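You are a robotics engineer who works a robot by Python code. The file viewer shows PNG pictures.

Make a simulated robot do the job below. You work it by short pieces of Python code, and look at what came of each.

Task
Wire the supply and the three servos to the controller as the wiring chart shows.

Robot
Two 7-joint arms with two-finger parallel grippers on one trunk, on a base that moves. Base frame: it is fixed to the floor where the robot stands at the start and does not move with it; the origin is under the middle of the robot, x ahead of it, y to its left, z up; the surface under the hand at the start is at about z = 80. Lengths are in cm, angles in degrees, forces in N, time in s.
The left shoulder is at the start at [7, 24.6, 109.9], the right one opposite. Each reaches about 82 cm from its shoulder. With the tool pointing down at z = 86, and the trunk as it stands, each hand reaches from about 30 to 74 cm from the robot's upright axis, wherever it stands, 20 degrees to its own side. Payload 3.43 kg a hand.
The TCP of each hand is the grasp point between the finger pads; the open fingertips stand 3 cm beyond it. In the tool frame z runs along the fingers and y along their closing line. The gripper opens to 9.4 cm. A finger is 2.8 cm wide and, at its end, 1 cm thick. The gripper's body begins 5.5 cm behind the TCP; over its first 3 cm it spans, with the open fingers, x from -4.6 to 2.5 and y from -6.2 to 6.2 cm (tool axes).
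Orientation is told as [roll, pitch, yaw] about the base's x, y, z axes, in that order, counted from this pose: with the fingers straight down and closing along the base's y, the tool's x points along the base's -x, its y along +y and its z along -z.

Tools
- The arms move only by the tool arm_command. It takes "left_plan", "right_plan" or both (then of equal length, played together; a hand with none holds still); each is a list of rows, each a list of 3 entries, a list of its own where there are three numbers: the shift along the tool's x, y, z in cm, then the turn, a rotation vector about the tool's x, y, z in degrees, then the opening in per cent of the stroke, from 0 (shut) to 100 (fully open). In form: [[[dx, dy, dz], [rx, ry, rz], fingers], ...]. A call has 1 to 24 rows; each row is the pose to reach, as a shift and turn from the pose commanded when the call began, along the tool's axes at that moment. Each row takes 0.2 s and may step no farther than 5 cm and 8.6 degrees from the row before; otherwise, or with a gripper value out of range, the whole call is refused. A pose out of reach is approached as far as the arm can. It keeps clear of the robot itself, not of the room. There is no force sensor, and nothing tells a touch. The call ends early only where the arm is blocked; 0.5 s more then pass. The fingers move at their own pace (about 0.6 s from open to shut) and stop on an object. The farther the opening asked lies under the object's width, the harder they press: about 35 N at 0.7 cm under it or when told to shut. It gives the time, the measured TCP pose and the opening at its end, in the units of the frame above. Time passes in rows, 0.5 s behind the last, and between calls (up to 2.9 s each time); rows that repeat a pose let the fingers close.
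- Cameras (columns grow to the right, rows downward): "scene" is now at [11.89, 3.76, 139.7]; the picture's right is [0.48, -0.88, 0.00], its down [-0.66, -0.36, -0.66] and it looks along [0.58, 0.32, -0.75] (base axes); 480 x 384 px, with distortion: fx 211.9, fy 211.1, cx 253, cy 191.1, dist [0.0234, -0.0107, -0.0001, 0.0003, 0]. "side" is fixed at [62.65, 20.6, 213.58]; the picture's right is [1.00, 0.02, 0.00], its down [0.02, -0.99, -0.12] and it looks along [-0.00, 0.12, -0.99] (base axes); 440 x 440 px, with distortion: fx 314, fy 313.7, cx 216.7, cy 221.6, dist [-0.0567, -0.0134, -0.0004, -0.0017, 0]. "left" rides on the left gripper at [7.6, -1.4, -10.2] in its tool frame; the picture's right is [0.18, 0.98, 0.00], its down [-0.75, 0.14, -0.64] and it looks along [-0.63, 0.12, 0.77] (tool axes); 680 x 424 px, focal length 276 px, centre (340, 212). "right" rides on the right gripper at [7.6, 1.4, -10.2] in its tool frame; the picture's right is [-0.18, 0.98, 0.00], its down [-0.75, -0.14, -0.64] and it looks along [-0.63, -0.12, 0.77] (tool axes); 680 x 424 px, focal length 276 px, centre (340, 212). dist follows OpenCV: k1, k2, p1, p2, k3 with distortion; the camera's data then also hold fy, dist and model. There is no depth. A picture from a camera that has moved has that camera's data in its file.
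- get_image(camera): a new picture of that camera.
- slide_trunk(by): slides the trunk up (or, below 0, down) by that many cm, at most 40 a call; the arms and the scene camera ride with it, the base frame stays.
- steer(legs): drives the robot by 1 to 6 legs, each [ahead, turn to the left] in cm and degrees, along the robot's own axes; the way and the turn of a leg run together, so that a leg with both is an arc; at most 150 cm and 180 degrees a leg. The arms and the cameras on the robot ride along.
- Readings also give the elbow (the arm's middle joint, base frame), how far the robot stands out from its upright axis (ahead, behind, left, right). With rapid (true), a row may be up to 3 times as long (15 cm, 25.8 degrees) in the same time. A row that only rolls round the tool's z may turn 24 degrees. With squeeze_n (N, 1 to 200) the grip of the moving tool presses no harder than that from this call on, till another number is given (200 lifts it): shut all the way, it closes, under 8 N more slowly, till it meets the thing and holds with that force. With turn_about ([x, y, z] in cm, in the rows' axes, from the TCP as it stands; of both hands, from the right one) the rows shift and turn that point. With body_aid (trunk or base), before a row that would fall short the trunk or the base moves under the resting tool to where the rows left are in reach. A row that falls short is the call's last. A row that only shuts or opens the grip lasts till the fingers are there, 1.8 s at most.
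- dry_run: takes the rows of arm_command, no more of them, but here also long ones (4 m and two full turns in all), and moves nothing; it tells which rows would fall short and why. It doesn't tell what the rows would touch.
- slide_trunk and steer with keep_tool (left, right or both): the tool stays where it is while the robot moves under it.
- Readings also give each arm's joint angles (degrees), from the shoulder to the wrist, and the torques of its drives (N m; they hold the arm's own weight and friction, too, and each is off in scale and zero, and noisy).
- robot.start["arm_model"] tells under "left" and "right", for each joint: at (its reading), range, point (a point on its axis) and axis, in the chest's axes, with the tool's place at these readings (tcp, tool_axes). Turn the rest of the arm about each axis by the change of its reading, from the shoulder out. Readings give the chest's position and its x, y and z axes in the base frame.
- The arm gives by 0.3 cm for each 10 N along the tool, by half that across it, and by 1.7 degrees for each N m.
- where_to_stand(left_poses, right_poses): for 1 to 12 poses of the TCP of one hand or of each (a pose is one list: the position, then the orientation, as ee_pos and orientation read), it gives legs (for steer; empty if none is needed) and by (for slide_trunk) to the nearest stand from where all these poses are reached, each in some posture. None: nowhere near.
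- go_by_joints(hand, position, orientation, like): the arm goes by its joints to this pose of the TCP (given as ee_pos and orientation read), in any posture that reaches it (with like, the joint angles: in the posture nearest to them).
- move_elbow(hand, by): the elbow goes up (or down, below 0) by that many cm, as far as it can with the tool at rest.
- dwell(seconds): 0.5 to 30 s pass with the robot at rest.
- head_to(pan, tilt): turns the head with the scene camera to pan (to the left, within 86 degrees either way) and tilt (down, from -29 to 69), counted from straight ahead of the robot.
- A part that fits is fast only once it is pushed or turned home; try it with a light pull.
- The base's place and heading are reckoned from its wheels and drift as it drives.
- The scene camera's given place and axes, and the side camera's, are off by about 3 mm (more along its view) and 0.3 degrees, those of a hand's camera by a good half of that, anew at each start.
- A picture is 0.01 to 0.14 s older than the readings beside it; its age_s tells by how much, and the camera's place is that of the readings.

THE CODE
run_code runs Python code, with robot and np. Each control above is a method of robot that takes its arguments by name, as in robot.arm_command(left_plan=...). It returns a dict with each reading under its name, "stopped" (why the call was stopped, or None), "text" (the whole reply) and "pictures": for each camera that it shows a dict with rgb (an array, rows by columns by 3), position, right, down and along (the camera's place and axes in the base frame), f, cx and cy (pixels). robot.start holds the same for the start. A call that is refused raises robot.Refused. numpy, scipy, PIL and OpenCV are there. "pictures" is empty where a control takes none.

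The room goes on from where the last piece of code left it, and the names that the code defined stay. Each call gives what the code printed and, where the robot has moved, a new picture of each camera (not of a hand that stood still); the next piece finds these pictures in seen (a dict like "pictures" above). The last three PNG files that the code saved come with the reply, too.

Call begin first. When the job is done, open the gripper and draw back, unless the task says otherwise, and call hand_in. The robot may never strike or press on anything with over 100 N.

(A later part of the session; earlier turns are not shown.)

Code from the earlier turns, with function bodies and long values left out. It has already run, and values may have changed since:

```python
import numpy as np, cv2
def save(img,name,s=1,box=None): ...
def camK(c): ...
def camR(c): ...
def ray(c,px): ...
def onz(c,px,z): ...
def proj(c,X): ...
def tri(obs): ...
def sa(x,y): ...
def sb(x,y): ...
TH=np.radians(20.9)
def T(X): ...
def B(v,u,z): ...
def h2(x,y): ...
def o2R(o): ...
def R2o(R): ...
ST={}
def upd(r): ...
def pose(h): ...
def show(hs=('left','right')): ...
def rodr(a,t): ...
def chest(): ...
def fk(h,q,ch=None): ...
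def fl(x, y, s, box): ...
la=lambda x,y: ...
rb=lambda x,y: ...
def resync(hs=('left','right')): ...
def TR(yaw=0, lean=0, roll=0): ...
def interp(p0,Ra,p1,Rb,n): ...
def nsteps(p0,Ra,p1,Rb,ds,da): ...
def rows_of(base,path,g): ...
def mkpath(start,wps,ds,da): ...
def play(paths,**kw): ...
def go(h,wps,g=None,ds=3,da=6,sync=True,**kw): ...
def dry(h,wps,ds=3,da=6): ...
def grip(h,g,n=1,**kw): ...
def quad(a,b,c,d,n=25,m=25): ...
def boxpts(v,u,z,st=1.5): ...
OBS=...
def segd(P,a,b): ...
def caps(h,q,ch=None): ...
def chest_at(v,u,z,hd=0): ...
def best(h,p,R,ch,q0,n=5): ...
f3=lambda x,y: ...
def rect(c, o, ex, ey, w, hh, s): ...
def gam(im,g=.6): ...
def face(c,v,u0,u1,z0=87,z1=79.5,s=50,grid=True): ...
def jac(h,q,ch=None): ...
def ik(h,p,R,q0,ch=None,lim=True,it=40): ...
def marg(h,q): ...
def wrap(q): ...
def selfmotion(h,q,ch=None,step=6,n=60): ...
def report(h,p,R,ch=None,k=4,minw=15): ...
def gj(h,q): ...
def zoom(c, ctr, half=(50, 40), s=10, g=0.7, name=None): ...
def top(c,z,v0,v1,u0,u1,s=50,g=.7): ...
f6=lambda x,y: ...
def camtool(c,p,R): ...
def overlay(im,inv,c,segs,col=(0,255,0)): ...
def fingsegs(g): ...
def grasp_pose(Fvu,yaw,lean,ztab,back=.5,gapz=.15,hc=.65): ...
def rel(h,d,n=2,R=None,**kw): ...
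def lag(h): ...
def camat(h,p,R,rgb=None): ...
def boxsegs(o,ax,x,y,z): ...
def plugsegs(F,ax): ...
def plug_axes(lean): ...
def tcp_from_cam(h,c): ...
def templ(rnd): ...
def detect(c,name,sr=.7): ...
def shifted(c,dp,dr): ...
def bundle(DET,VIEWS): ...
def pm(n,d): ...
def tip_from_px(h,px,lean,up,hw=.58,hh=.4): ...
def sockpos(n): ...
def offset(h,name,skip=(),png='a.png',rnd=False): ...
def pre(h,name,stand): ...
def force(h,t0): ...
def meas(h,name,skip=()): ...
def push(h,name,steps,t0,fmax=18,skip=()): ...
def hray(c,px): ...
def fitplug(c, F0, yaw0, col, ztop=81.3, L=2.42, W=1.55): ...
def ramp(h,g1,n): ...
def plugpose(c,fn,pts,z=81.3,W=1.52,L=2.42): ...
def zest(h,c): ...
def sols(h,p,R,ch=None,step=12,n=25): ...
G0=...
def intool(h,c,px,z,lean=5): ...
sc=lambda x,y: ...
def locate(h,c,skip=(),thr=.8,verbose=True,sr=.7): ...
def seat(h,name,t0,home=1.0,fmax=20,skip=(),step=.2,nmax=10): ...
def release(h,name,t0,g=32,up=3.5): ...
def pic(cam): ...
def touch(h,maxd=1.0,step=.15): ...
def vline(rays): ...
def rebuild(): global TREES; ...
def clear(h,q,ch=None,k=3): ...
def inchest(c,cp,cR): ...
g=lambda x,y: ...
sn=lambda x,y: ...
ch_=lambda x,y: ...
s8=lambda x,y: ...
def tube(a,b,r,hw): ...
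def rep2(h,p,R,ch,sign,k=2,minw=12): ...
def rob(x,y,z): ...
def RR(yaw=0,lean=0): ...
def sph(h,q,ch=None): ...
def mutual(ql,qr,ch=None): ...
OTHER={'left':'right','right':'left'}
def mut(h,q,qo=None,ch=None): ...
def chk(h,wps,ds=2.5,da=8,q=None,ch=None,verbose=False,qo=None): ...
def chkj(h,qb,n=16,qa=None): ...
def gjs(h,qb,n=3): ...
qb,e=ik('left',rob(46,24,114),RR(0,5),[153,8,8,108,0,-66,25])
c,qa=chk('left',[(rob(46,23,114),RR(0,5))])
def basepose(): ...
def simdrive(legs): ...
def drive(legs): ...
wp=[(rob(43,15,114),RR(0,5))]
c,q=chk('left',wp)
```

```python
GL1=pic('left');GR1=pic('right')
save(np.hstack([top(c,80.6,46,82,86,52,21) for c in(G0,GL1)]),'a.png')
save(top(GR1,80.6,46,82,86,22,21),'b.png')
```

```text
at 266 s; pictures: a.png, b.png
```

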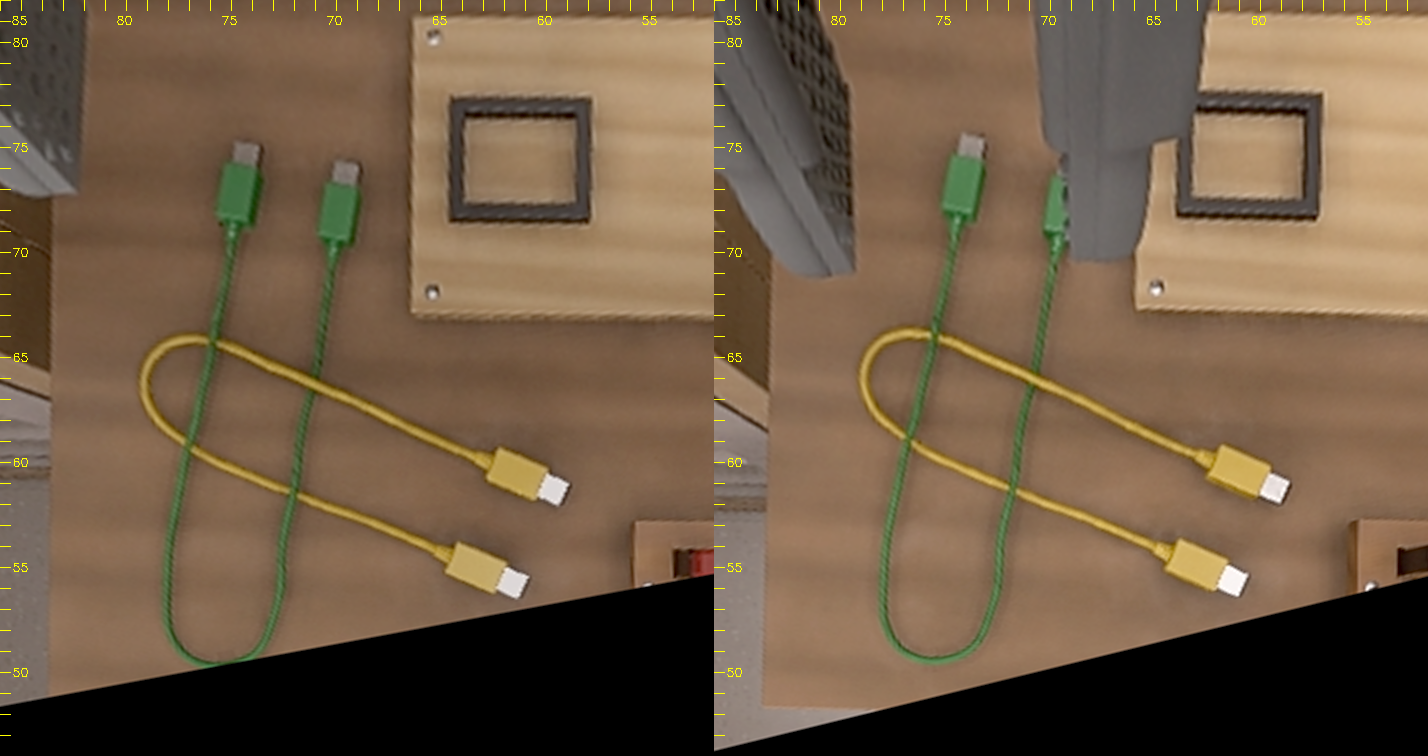

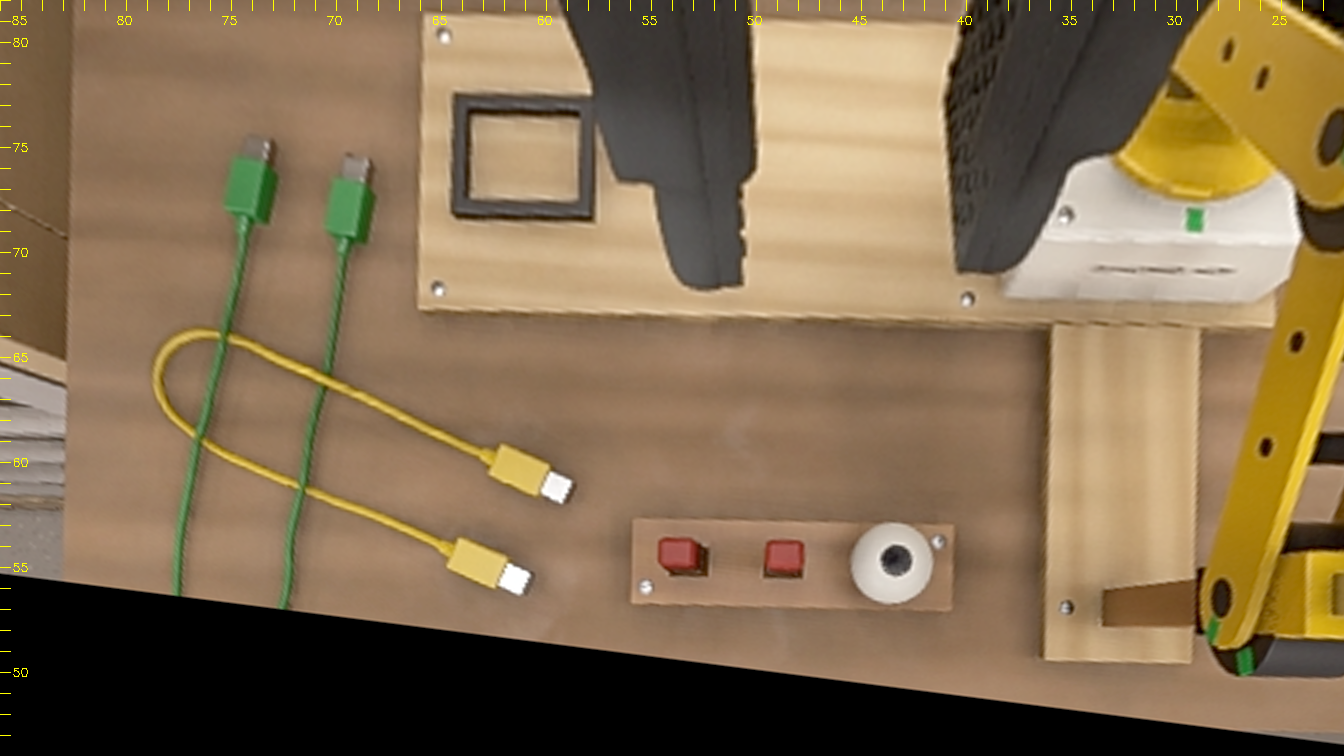

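```python
wl=[(B(56,74,104),TR(0,5)),(B(51,77,96),TR(0,5))]
c,ql=chk('left',wl)
wr=[(B(60,52,106),TR(35,0)),(B(60.5,58,96),TR(69,0)),(B(59.5,61.2,87),TR(69,0))]
c2,qr=chk('right',wr+[(B(59.5,61.2,83.1),TR(69,0))],qo=ql,verbose=False)
c3,qr2=chk('right',[(B(60,61.5,87),TR(69,0)),(B(65,62.5,93),TR(80,0))],q=qr,qo=ql)
c4,ql2=chk('left',[(B(53,74,90),TR(-5,0)),(B(54,72.4,83.05),TR(-5,0)),(B(44,73.4,83.4),TR(-5,0))],q=ql,qo=qr2,verbose=True)
```

```text
chk left (4.0, 'body2', 'cupb') arms (9.1, 'body2', 'body2') err 0.0 marg 9 minq6 21 q [143   1   6 131  -8 -21  19] elb [ 42.35  79.43 146.8 ]
chk right (3.5, 'cam', 'tray') arms (3.9, 'body2', 'wrist') err 0.0 marg 13 minq6 52 q [ 94 -10  43  78 -57 -52  27] elb [ 53.34  37.67 125.24]
chk right (4.9, 'body1', 'tray') arms (3.9, 'body2', 'wrist') err 0.0 marg 13 minq6 54 q [101  -6  53  74 -47 -68  11] elb [ 53.64  35.8  128.89]
[51.67 76.   94.  ] [139  -1   7 129 -10 -16  18] [ 43.93  78.27 145.29] (5.1, 'body2', 'cupb')
[52.33 75.   92.  ] [135  -4   7 127 -11 -12  18] [ 45.34  76.99 143.66] (5.4, 'body2', 'cupb')
[53. 74. 90.] [131  -7   8 124 -12  -7  17] [ 46.55  75.64 141.92] (5.8, 'body2', 'cupb')
[53.33 73.47 87.68] [126  -8   7 121 -12  -5  17] [ 47.82  74.85 139.78] (6.1, 'body2', 'cupb')
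[53.67 72.93 85.37] [121 -10   7 117 -12  -4  18] [ 48.87  74.12 137.59] (6.3, 'body2', 'cupb')
[54.   72.4  83.05] [116 -11   6 114 -12  -3  18] [ 49.71  73.46 135.34] (6.7, 'body2', 'cupb')
[52.   72.6  83.12] [117 -12   6 117 -12   1  17] [ 49.52  72.96 135.61] (7.5, 'body2', 'cupb')
[50.   72.8  83.19] [118 -14   6 121 -13   5  17] [ 49.35  72.43 135.77] (8.7, 'body2', 'cupb')
[48.   73.   83.26] [118 -15   6 124 -13   9  16] [ 49.21  71.86 135.8 ] (9.7, 'elbow', 'cupb')
[46.   73.2  83.33] [118 -16   6 128 -14  13  16] [ 49.1   71.25 135.72] (10.2, 'elbow', 'cupb')
[44.  73.4 83.4] [117 -17   6 131 -14  17  15] [ 49.02  70.61 135.49] (10.7, 'elbow', 'cupb')
chk left (5.1, 'body2', 'cupb') arms (1.1, 'wrist', 'body2') err 0.0 marg 6 minq6 1 q [117 -17   6 131 -14  17  15] elb [ 49.02  70.61 135.49]
at 266 s; pictures: none, as the robot has not moved
```

```python
wl=[(B(55,73,104),TR(0,5)),(B(49,76.5,96),TR(0,5))]
c,ql=chk('left',wl)
c2,qr=chk('right',wr,qo=ql)
if min(c,c2)>3:
    go('left',wl,ds=2);go('right',wr,ds=2,da=6,g=34);show()
    M1=pic('right');save(M1['rgb'][::-1,::-1],'a.png',2)
    save(fitplug(M1,(59.1,60.0),-112,(255,0,0)),'b.png')
```

```text
chk left (5.3, 'body2', 'cupb') arms (8.9, 'body2', 'body2') err 0.0 marg 9 minq6 18 q [145   0   6 135  -8 -18  19] elb [ 41.87  78.79 147.26]
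chk right (6.0, 'body1', 'tray') arms (4.7, 'body2', 'wrist') err 0.0 marg 15 minq6 54 q [100  -8  45  83 -55 -54  28] elb [ 53.46  36.76 128.22]
left vuz [49.34 76.46 96.07] ori [0.  5.3 0.2] gap 2.96 elb [ 42.4   78.77 147.36] q [144.7  -0.3   6.4 134.8  -7.4 -18.1  18.7]
right vuz [59.44 61.2  87.11] ori [ 0.   0.1 68.9] gap 3.18 elb [ 53.87  37.1  128.82] q [101.2  -9.   44.3  84.3 -54.3 -53.1  28. ]
base [ 17.59  53.32 125.31] 3.400000000000002 t 272.6 stopped None
at 273 s; pictures: scene, right, left, side, a.png, b.png
```

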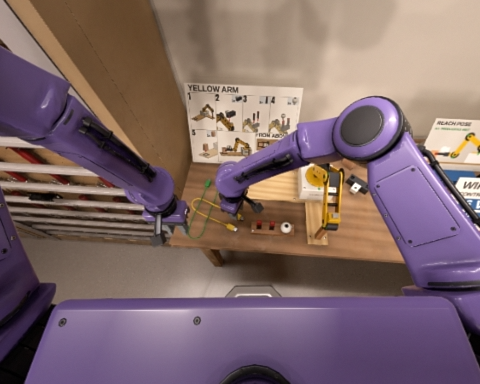

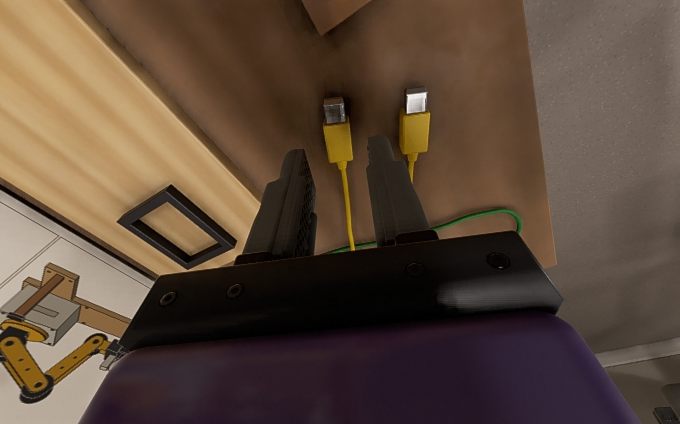

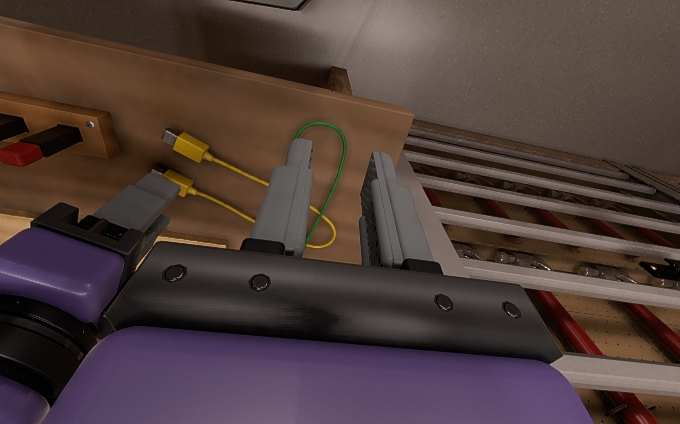

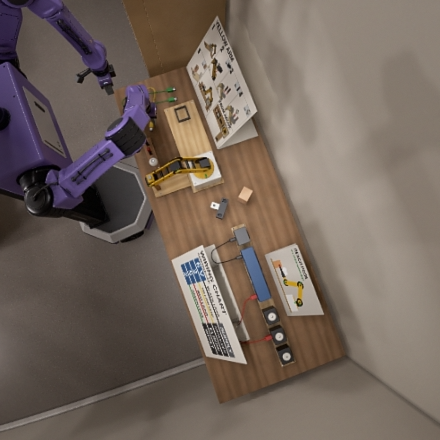

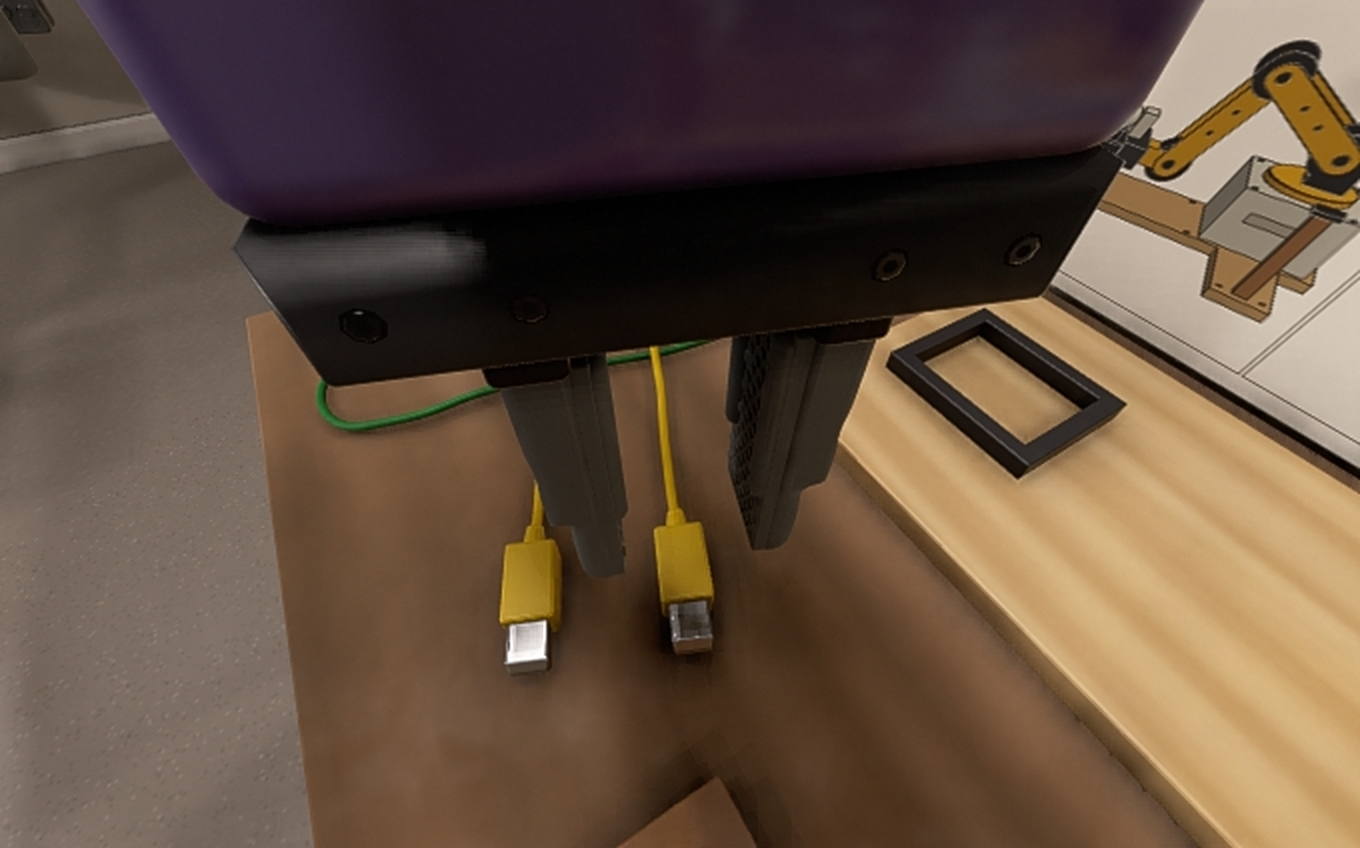

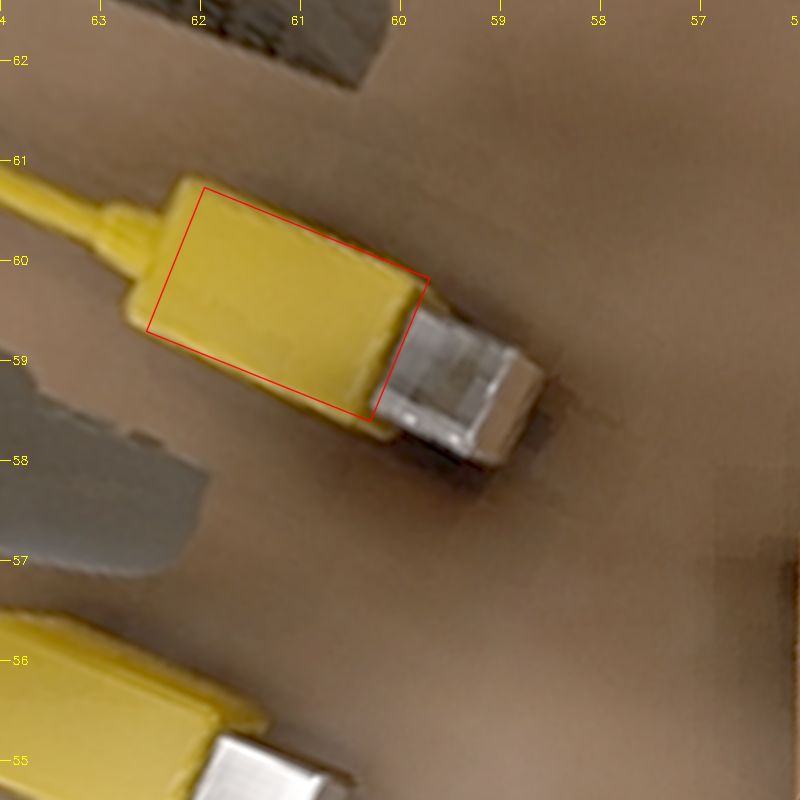

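```python
import inspect
show()
cr=pic('right');cl=pic('left');cs=pic('scene');sd=pic('side')
save(np.hstack([gam(cl['rgb'][::-1,::-1].copy(),.7),gam(cr['rgb'][::-1,::-1].copy(),.7)]),'a.png',1.3)
save(top(cl,80.3,45,82,86,52,25),'b.png')
save(np.hstack([cs['rgb'],sd['rgb'][:384]]),'c.png',2)
```

```text
left vuz [49.34 76.46 96.07] ori [0.  5.3 0.2] gap 2.96 elb [ 42.4   78.77 147.36] q [144.7  -0.3   6.4 134.8  -7.4 -18.1  18.7]
right vuz [59.44 61.2  87.11] ori [ 0.   0.1 68.9] gap 3.18 elb [ 53.87  37.1  128.82] q [101.2  -9.   44.3  84.3 -54.3 -53.1  28. ]
base [ 17.59  53.32 125.31] 3.400000000000002 t 272.6 stopped None
at 273 s; pictures: a.png, b.png, c.png
```

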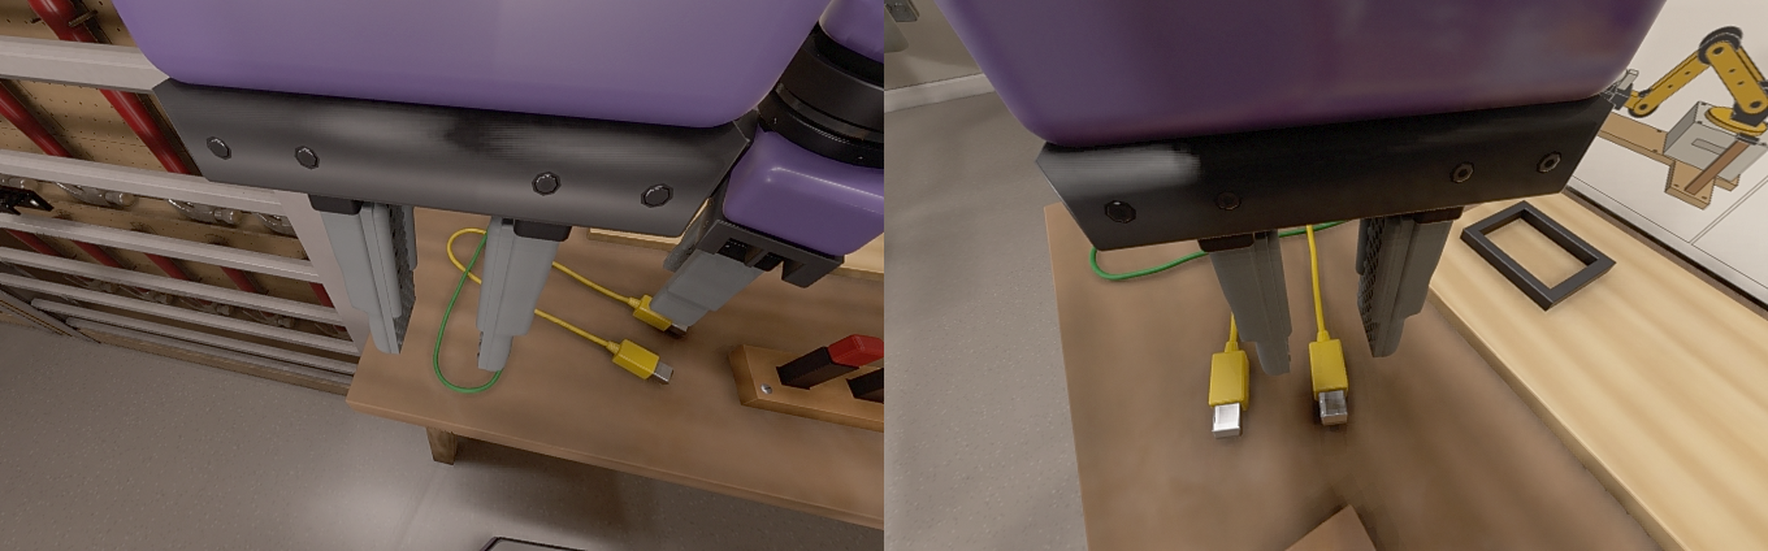

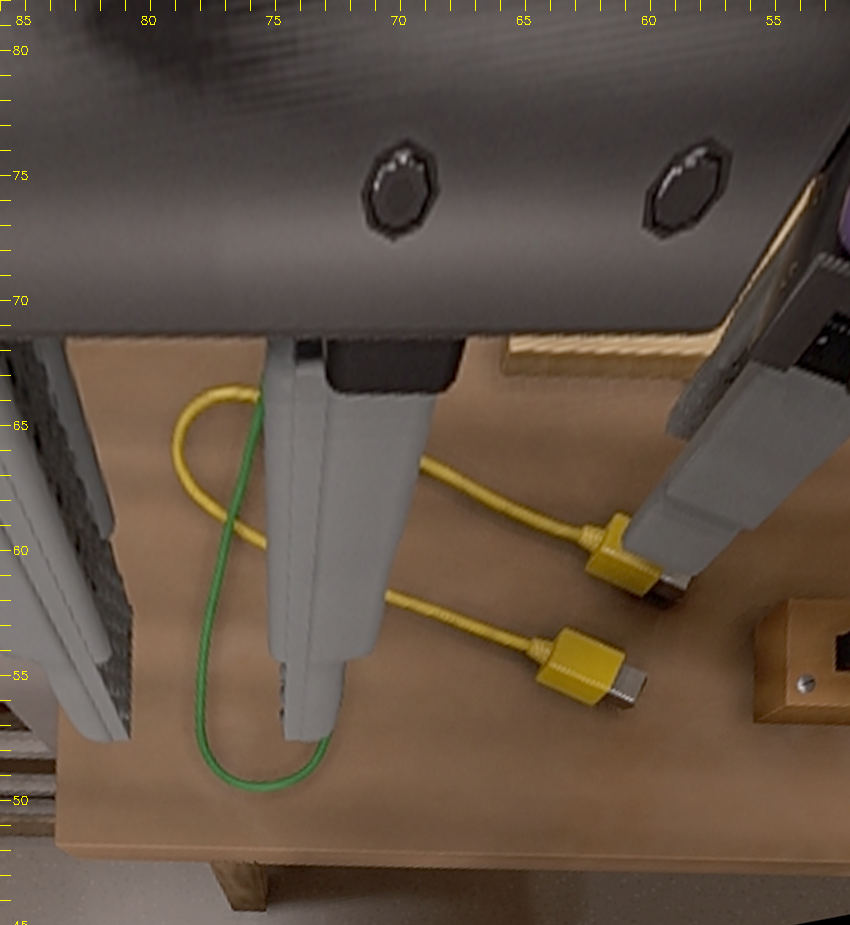

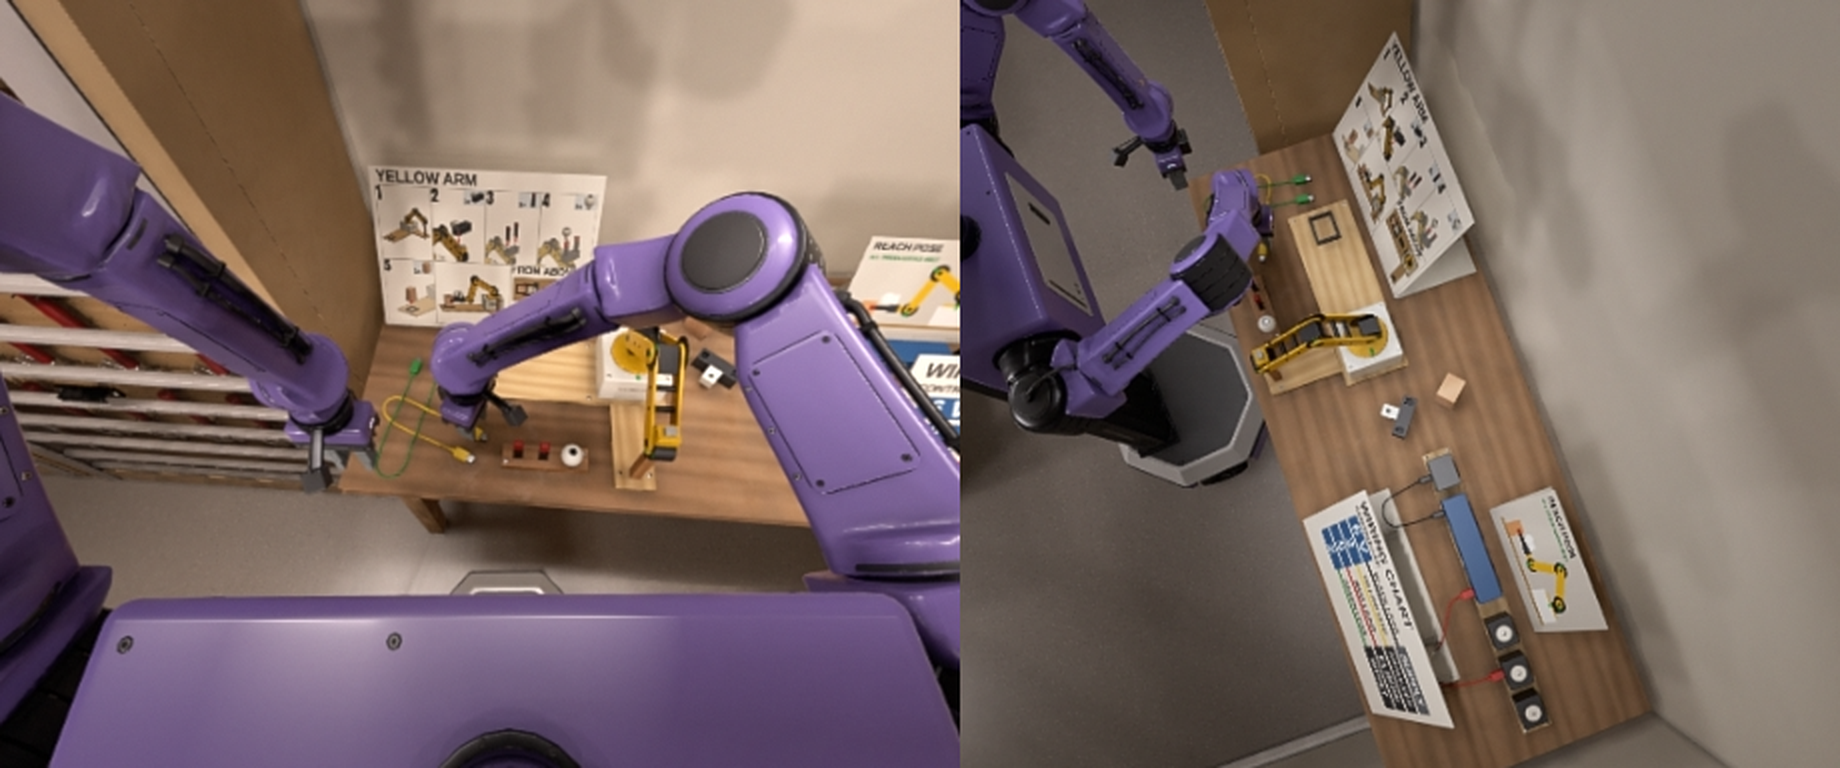

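```python
R=TR(68.5,0)
c_,q_=chk('right',[(B(59.6,61.3,83.2),R)])
if c_>1:
    go('right',[(B(59.6,61.3,84.4),R)],ds=1)
    cr=pic('right');print(zest('right',cr));zoom(cr,(340,185),(110,80),5,name='a.png');show(['right'])
```

```text
chk right (3.6, 'cam', 'tray') arms (4.2, 'body2', 'wrist') err 0.0 marg 12 minq6 51 q [ 95 -11  42  79 -57 -51  27] elb [ 53.6   38.06 125.68]
[84.41 84.36 84.39]
right vuz [59.57 61.39 84.41] ori [ 0.1  0.1 68.4] gap 3.18 elb [ 53.8   37.65 126.54] q [ 97.  -10.1  43.1  80.5 -56.1 -52.3  27.8]
base [ 17.59  53.32 125.12] 3.400000000000002 t 273.6 stopped None
at 274 s; pictures: scene, right, side, a.png
```

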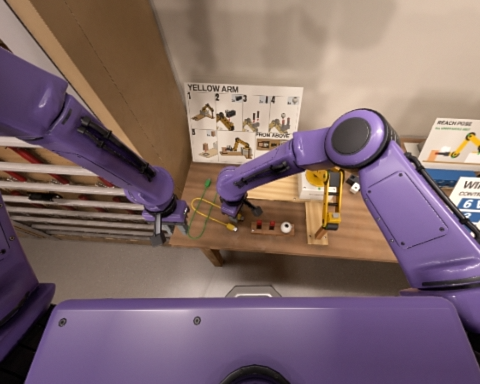

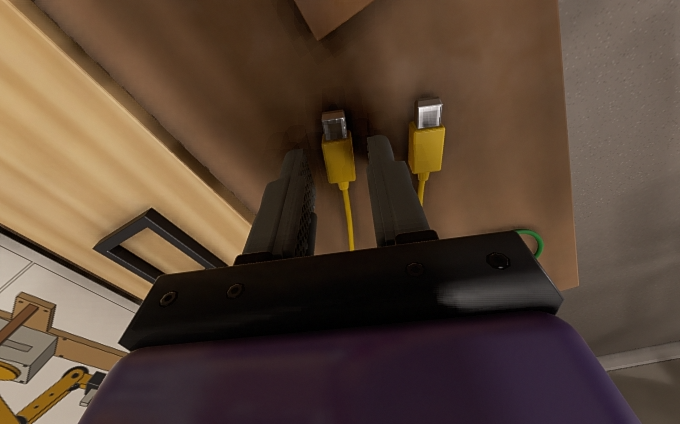

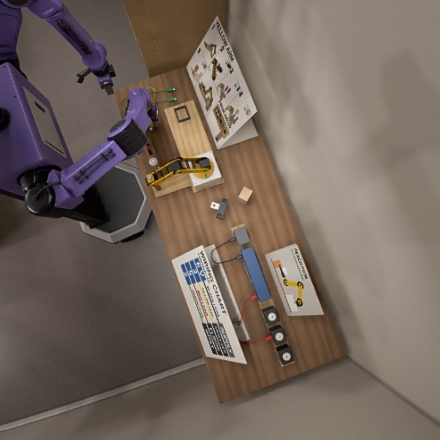

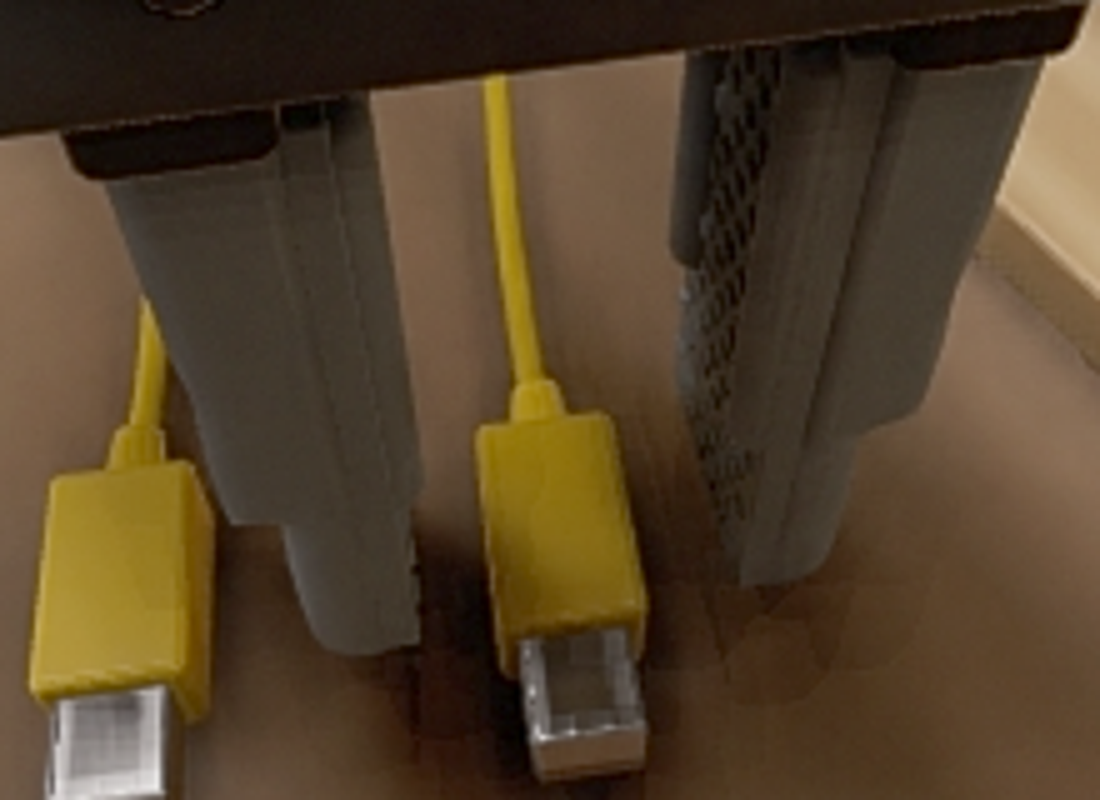

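```python
go('right',[(B(59.6,61.3,83.25),R)],ds=.5,sync=False)
ramp('right',14,5);grip('right',0,2)
cr=pic('right');print(zest('right',cr));zoom(cr,(340,185),(110,80),5,name='a.png');show(['right'])
c_,q_=chk('right',[(B(60.5,61.5,87),R),(B(65,61.5,91),TR(78,0))],verbose=True)
```

```text
[83.26 83.2  83.19]
right vuz [59.61 61.34 83.26] ori [ 0.1  0.1 68.4] gap 1.48 elb [ 53.72  38.21 125.75] q [ 95.3 -10.9  42.1  78.8 -56.5 -51.5  27.2]
base [ 17.59  53.32 125.12] 3.400000000000002 t 276.3 stopped None
[60.05 61.42 85.13] [ 98 -10  44  81 -55 -53  27] [ 53.81  37.53 126.87] (5.1, 'body1', 'tray')
[60.5 61.5 87. ] [100  -9  45  82 -53 -55  27] [ 53.85  37.08 128.07] (6.4, 'body1', 'tray')
[62.   61.5  88.33] [100  -7  47  80 -52 -58  22] [ 54.    36.46 128.22] (7.7, 'body1', 'tray')
[63.5  61.5  89.67] [100  -6  48  78 -50 -61  17] [ 54.12  35.95 128.33] (8.8, 'body1', 'tray')
[65.  61.5 91. ] [100  -5  50  76 -49 -64  12] [ 54.21  35.56 128.39] (10.1, 'body1', 'tray')
chk right (5.1, 'body1', 'tray') arms (4.4, 'body2', 'wrist') err 0.0 marg 13 minq6 53 q [100  -5  50  76 -49 -64  12] elb [ 54.21  35.56 128.39]
at 276 s; pictures: scene, right, side, a.png
```

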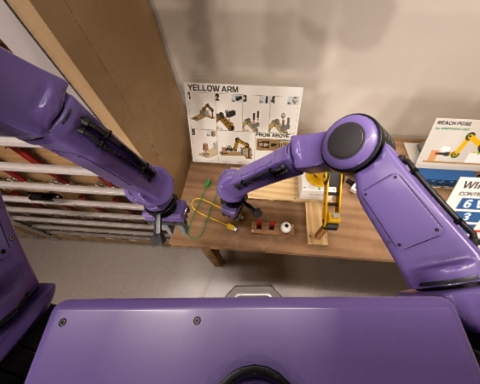

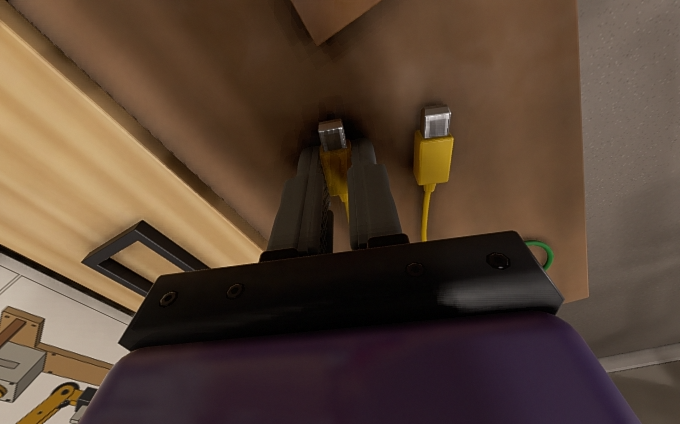

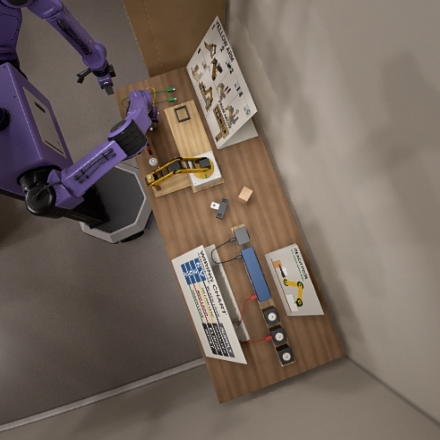

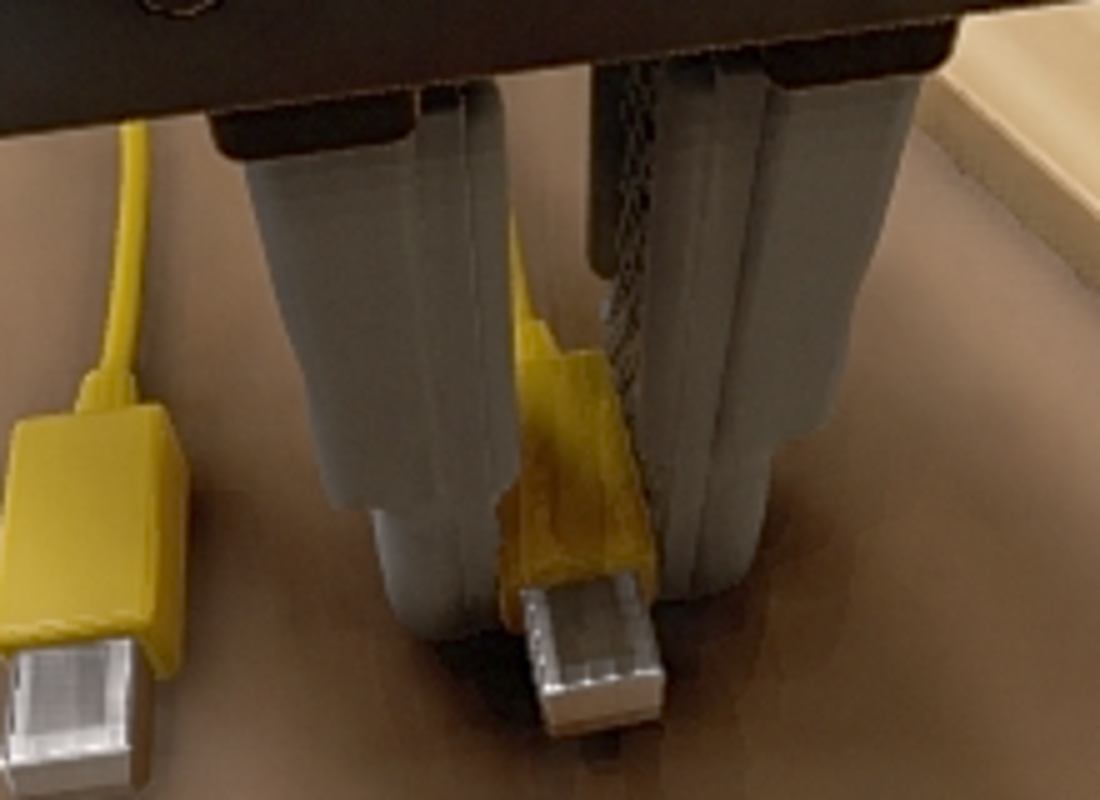

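```python
go('right',[(B(60.5,61.5,87),R),(B(65,61.5,91),TR(78,0))],ds=1.2)
show()
cr=pic('right');cl=pic('left');cs=pic('scene');sd=pic('side')
save(np.hstack([gam(cl['rgb'][::-1,::-1].copy(),.7),gam(cr['rgb'][::-1,::-1].copy(),.7)]),'a.png',1.3)
save(cs['rgb'],'b.png',7,(160,150,280,260))
```

```text
left vuz [49.34 76.46 96.07] ori [0.  5.3 0.3] gap 2.96 elb [ 42.39  78.87 147.37] q [144.5  -0.4   6.3 134.7  -7.4 -17.9  18.6]
right vuz [65.1  61.38 90.91] ori [-0.1  0.  78.2] gap 1.48 elb [ 53.97  35.51 128.61] q [100.2  -5.5  49.7  75.7 -48.8 -63.4  11.9]
base [ 17.59  53.32 125.43] 3.400000000000002 t 278.9 stopped None
at 279 s; pictures: scene, right, side, a.png, b.png
```

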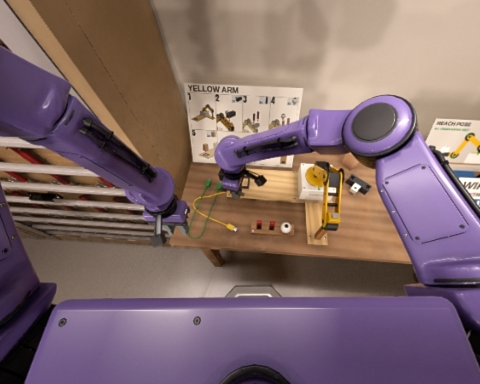

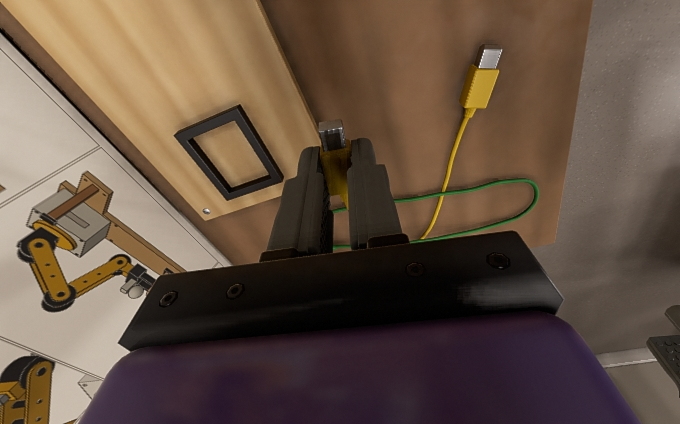

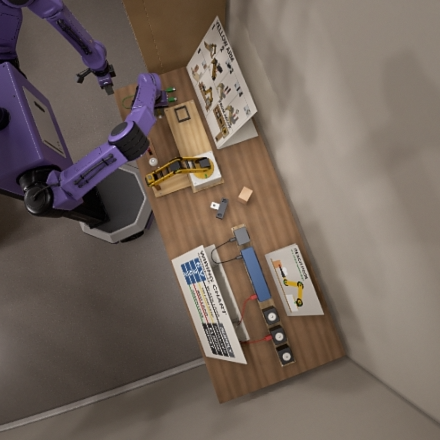

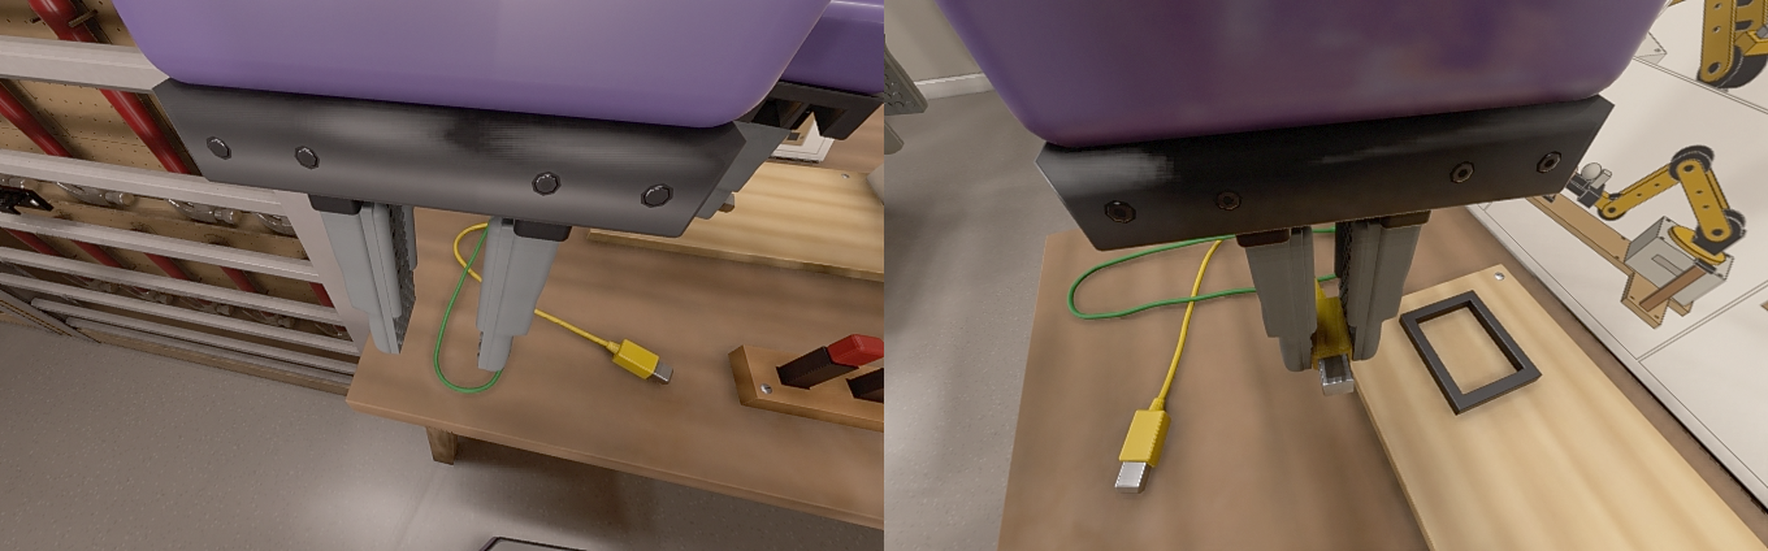

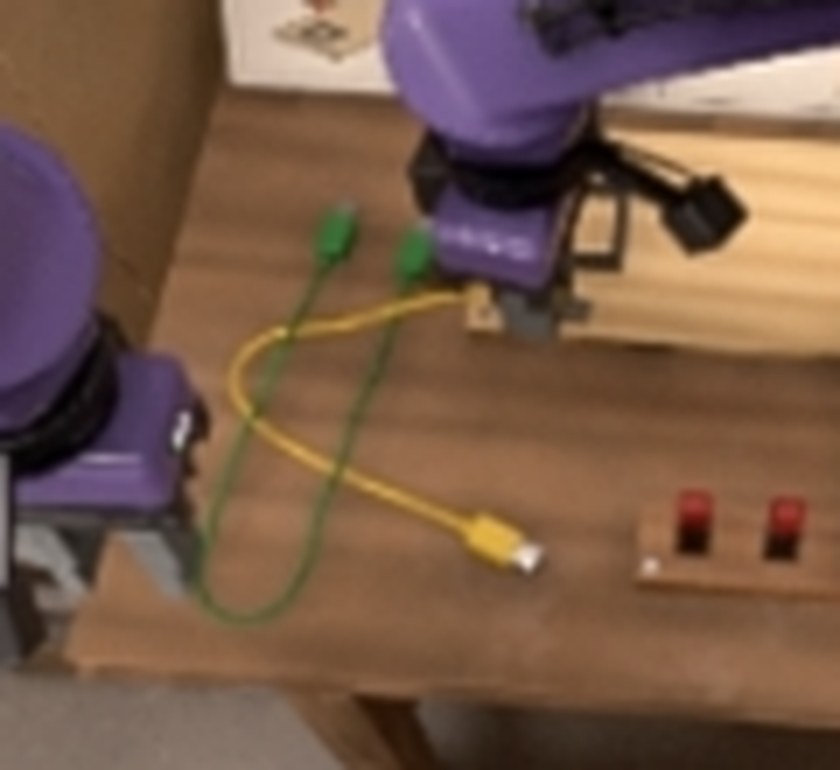

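```python
save(top(cr,80.15,46,70,82,60,40),'a.png')
Rl=TR(-3,0)
c_,q_=chk('left',[(B(52.8,72.6,90),Rl),(B(52.8,72.6,83.1),Rl),(B(43,73.4,83.4),Rl)],verbose=True)
```

```text
[50.21 75.49 94.55] [141  -2   8 132  -8 -15  19] [ 43.62  77.68 146.07] (6.6, 'body2', 'cupb')
[51.07 74.53 93.03] [138  -5   8 130  -8 -12  19] [ 44.81  76.58 144.76] (6.6, 'body2', 'cupb')
[51.94 73.56 91.52] [134  -7   9 127  -9  -9  19] [ 45.85  75.43 143.4 ] (6.8, 'body2', 'cupb')
[52.8 72.6 90. ] [131  -9   9 125  -9  -7  19] [ 46.73  74.27 141.99] (7.1, 'body2', 'cupb')
[52.8 72.6 87.7] [126 -11   8 122  -9  -4  19] [ 47.99  73.83 139.91] (7.1, 'body2', 'cupb')
[52.8 72.6 85.4] [122 -12   7 119 -10  -2  18] [ 49.05  73.44 137.76] (7.1, 'body2', 'cupb')
[52.8 72.6 83.1] [117 -12   6 116 -10   0  18] [ 49.93  73.12 135.56] (7.1, 'body2', 'cupb')
[50.35 72.8  83.17] [117 -14   6 121 -11   5  17] [ 49.73  72.5  135.75] (8.5, 'body2', 'cupb')
[47.9  73.   83.25] [118 -15   6 125 -11  10  16] [ 49.57  71.83 135.77] (9.4, 'elbow', 'cupb')
[45.45 73.2  83.33] [118 -16   6 129 -12  15  16] [ 49.46  71.1  135.6 ] (10.1, 'elbow', 'cupb')
[43.  73.4 83.4] [117 -18   7 133 -12  20  15] [ 49.38  70.32 135.23] (10.8, 'elbow', 'cupb')
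chk left (6.6, 'body2', 'cupb') arms (1.5, 'body2', 'body2') err 0.0 marg 5 minq6 0 q [117 -18   7 133 -12  20  15] elb [ 49.38  70.32 135.23]
at 279 s; pictures: a.png
```

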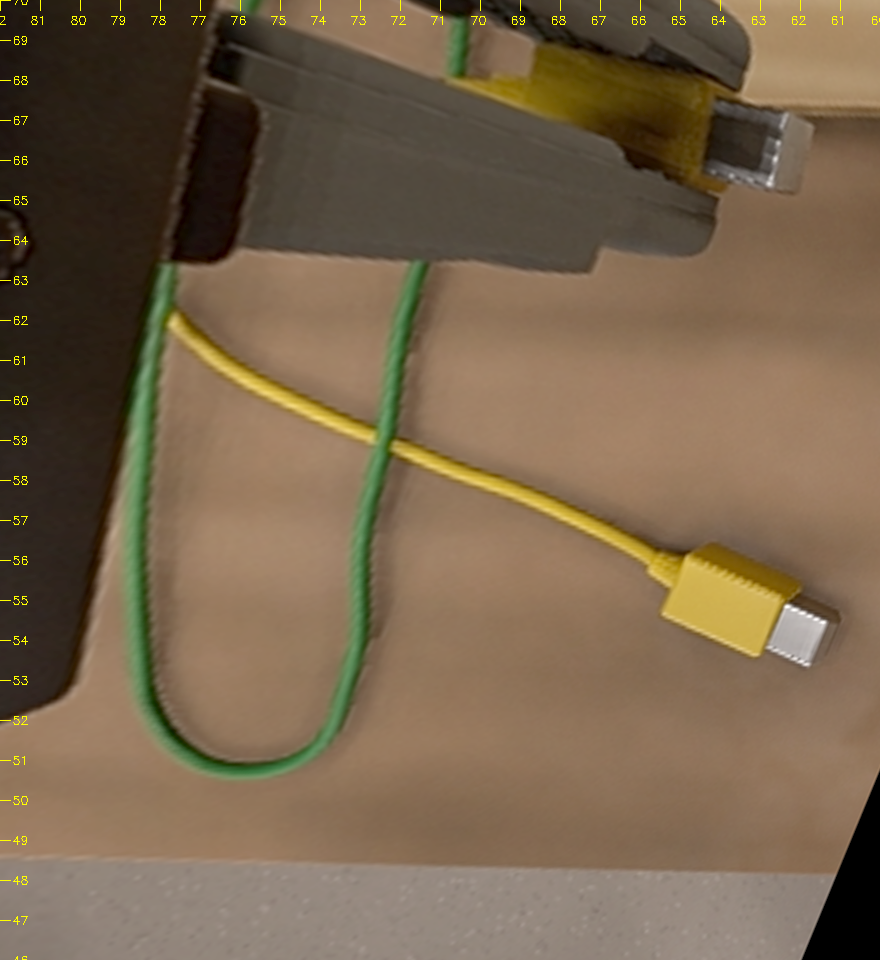

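```python
go('right',[(B(65.6,61.0,91),TR(78,0))],ds=1.0)
Rl=TR(-5,0)
c_,q_=chk('left',[(B(52.0,73.5,91),Rl),(B(53,72.9,86),Rl)])
if c_>1:
    go('left',[(B(52.0,73.5,91),Rl),(B(53,72.9,86),Rl)],g=26,ds=1.5)
    cl=pic('left');print(zest('left',cl));show()
    save(top(cl,80.2,46,64,82,64,40),'a.png');zoom(cl,(340,185),(130,90),4,name='b.png')
```

```text
chk left (6.6, 'body2', 'cupb') arms (3.2, 'body2', 'body2') err 0.0 marg 12 minq6 3 q [123 -11   7 120 -11  -3  17] elb [ 48.87  73.86 138.32]
[85.88 85.98 85.87]
left vuz [52.86 72.85 85.88] ori [ 0.2  0.  -5.1] gap 2.5 elb [ 49.06  73.54 138.25] q [122.6 -11.2   7.3 120.2 -10.5  -1.9  16.4]
right vuz [65.55 61.11 91.02] ori [-0.1  0.  78.2] gap 1.48 elb [ 54.2   35.56 128.56] q [100.1  -5.   49.6  75.1 -48.5 -63.6  11. ]
base [ 17.59  53.32 125.44] 3.400000000000002 t 281.8 stopped None
at 282 s; pictures: scene, right, left, side, a.png, b.png
```

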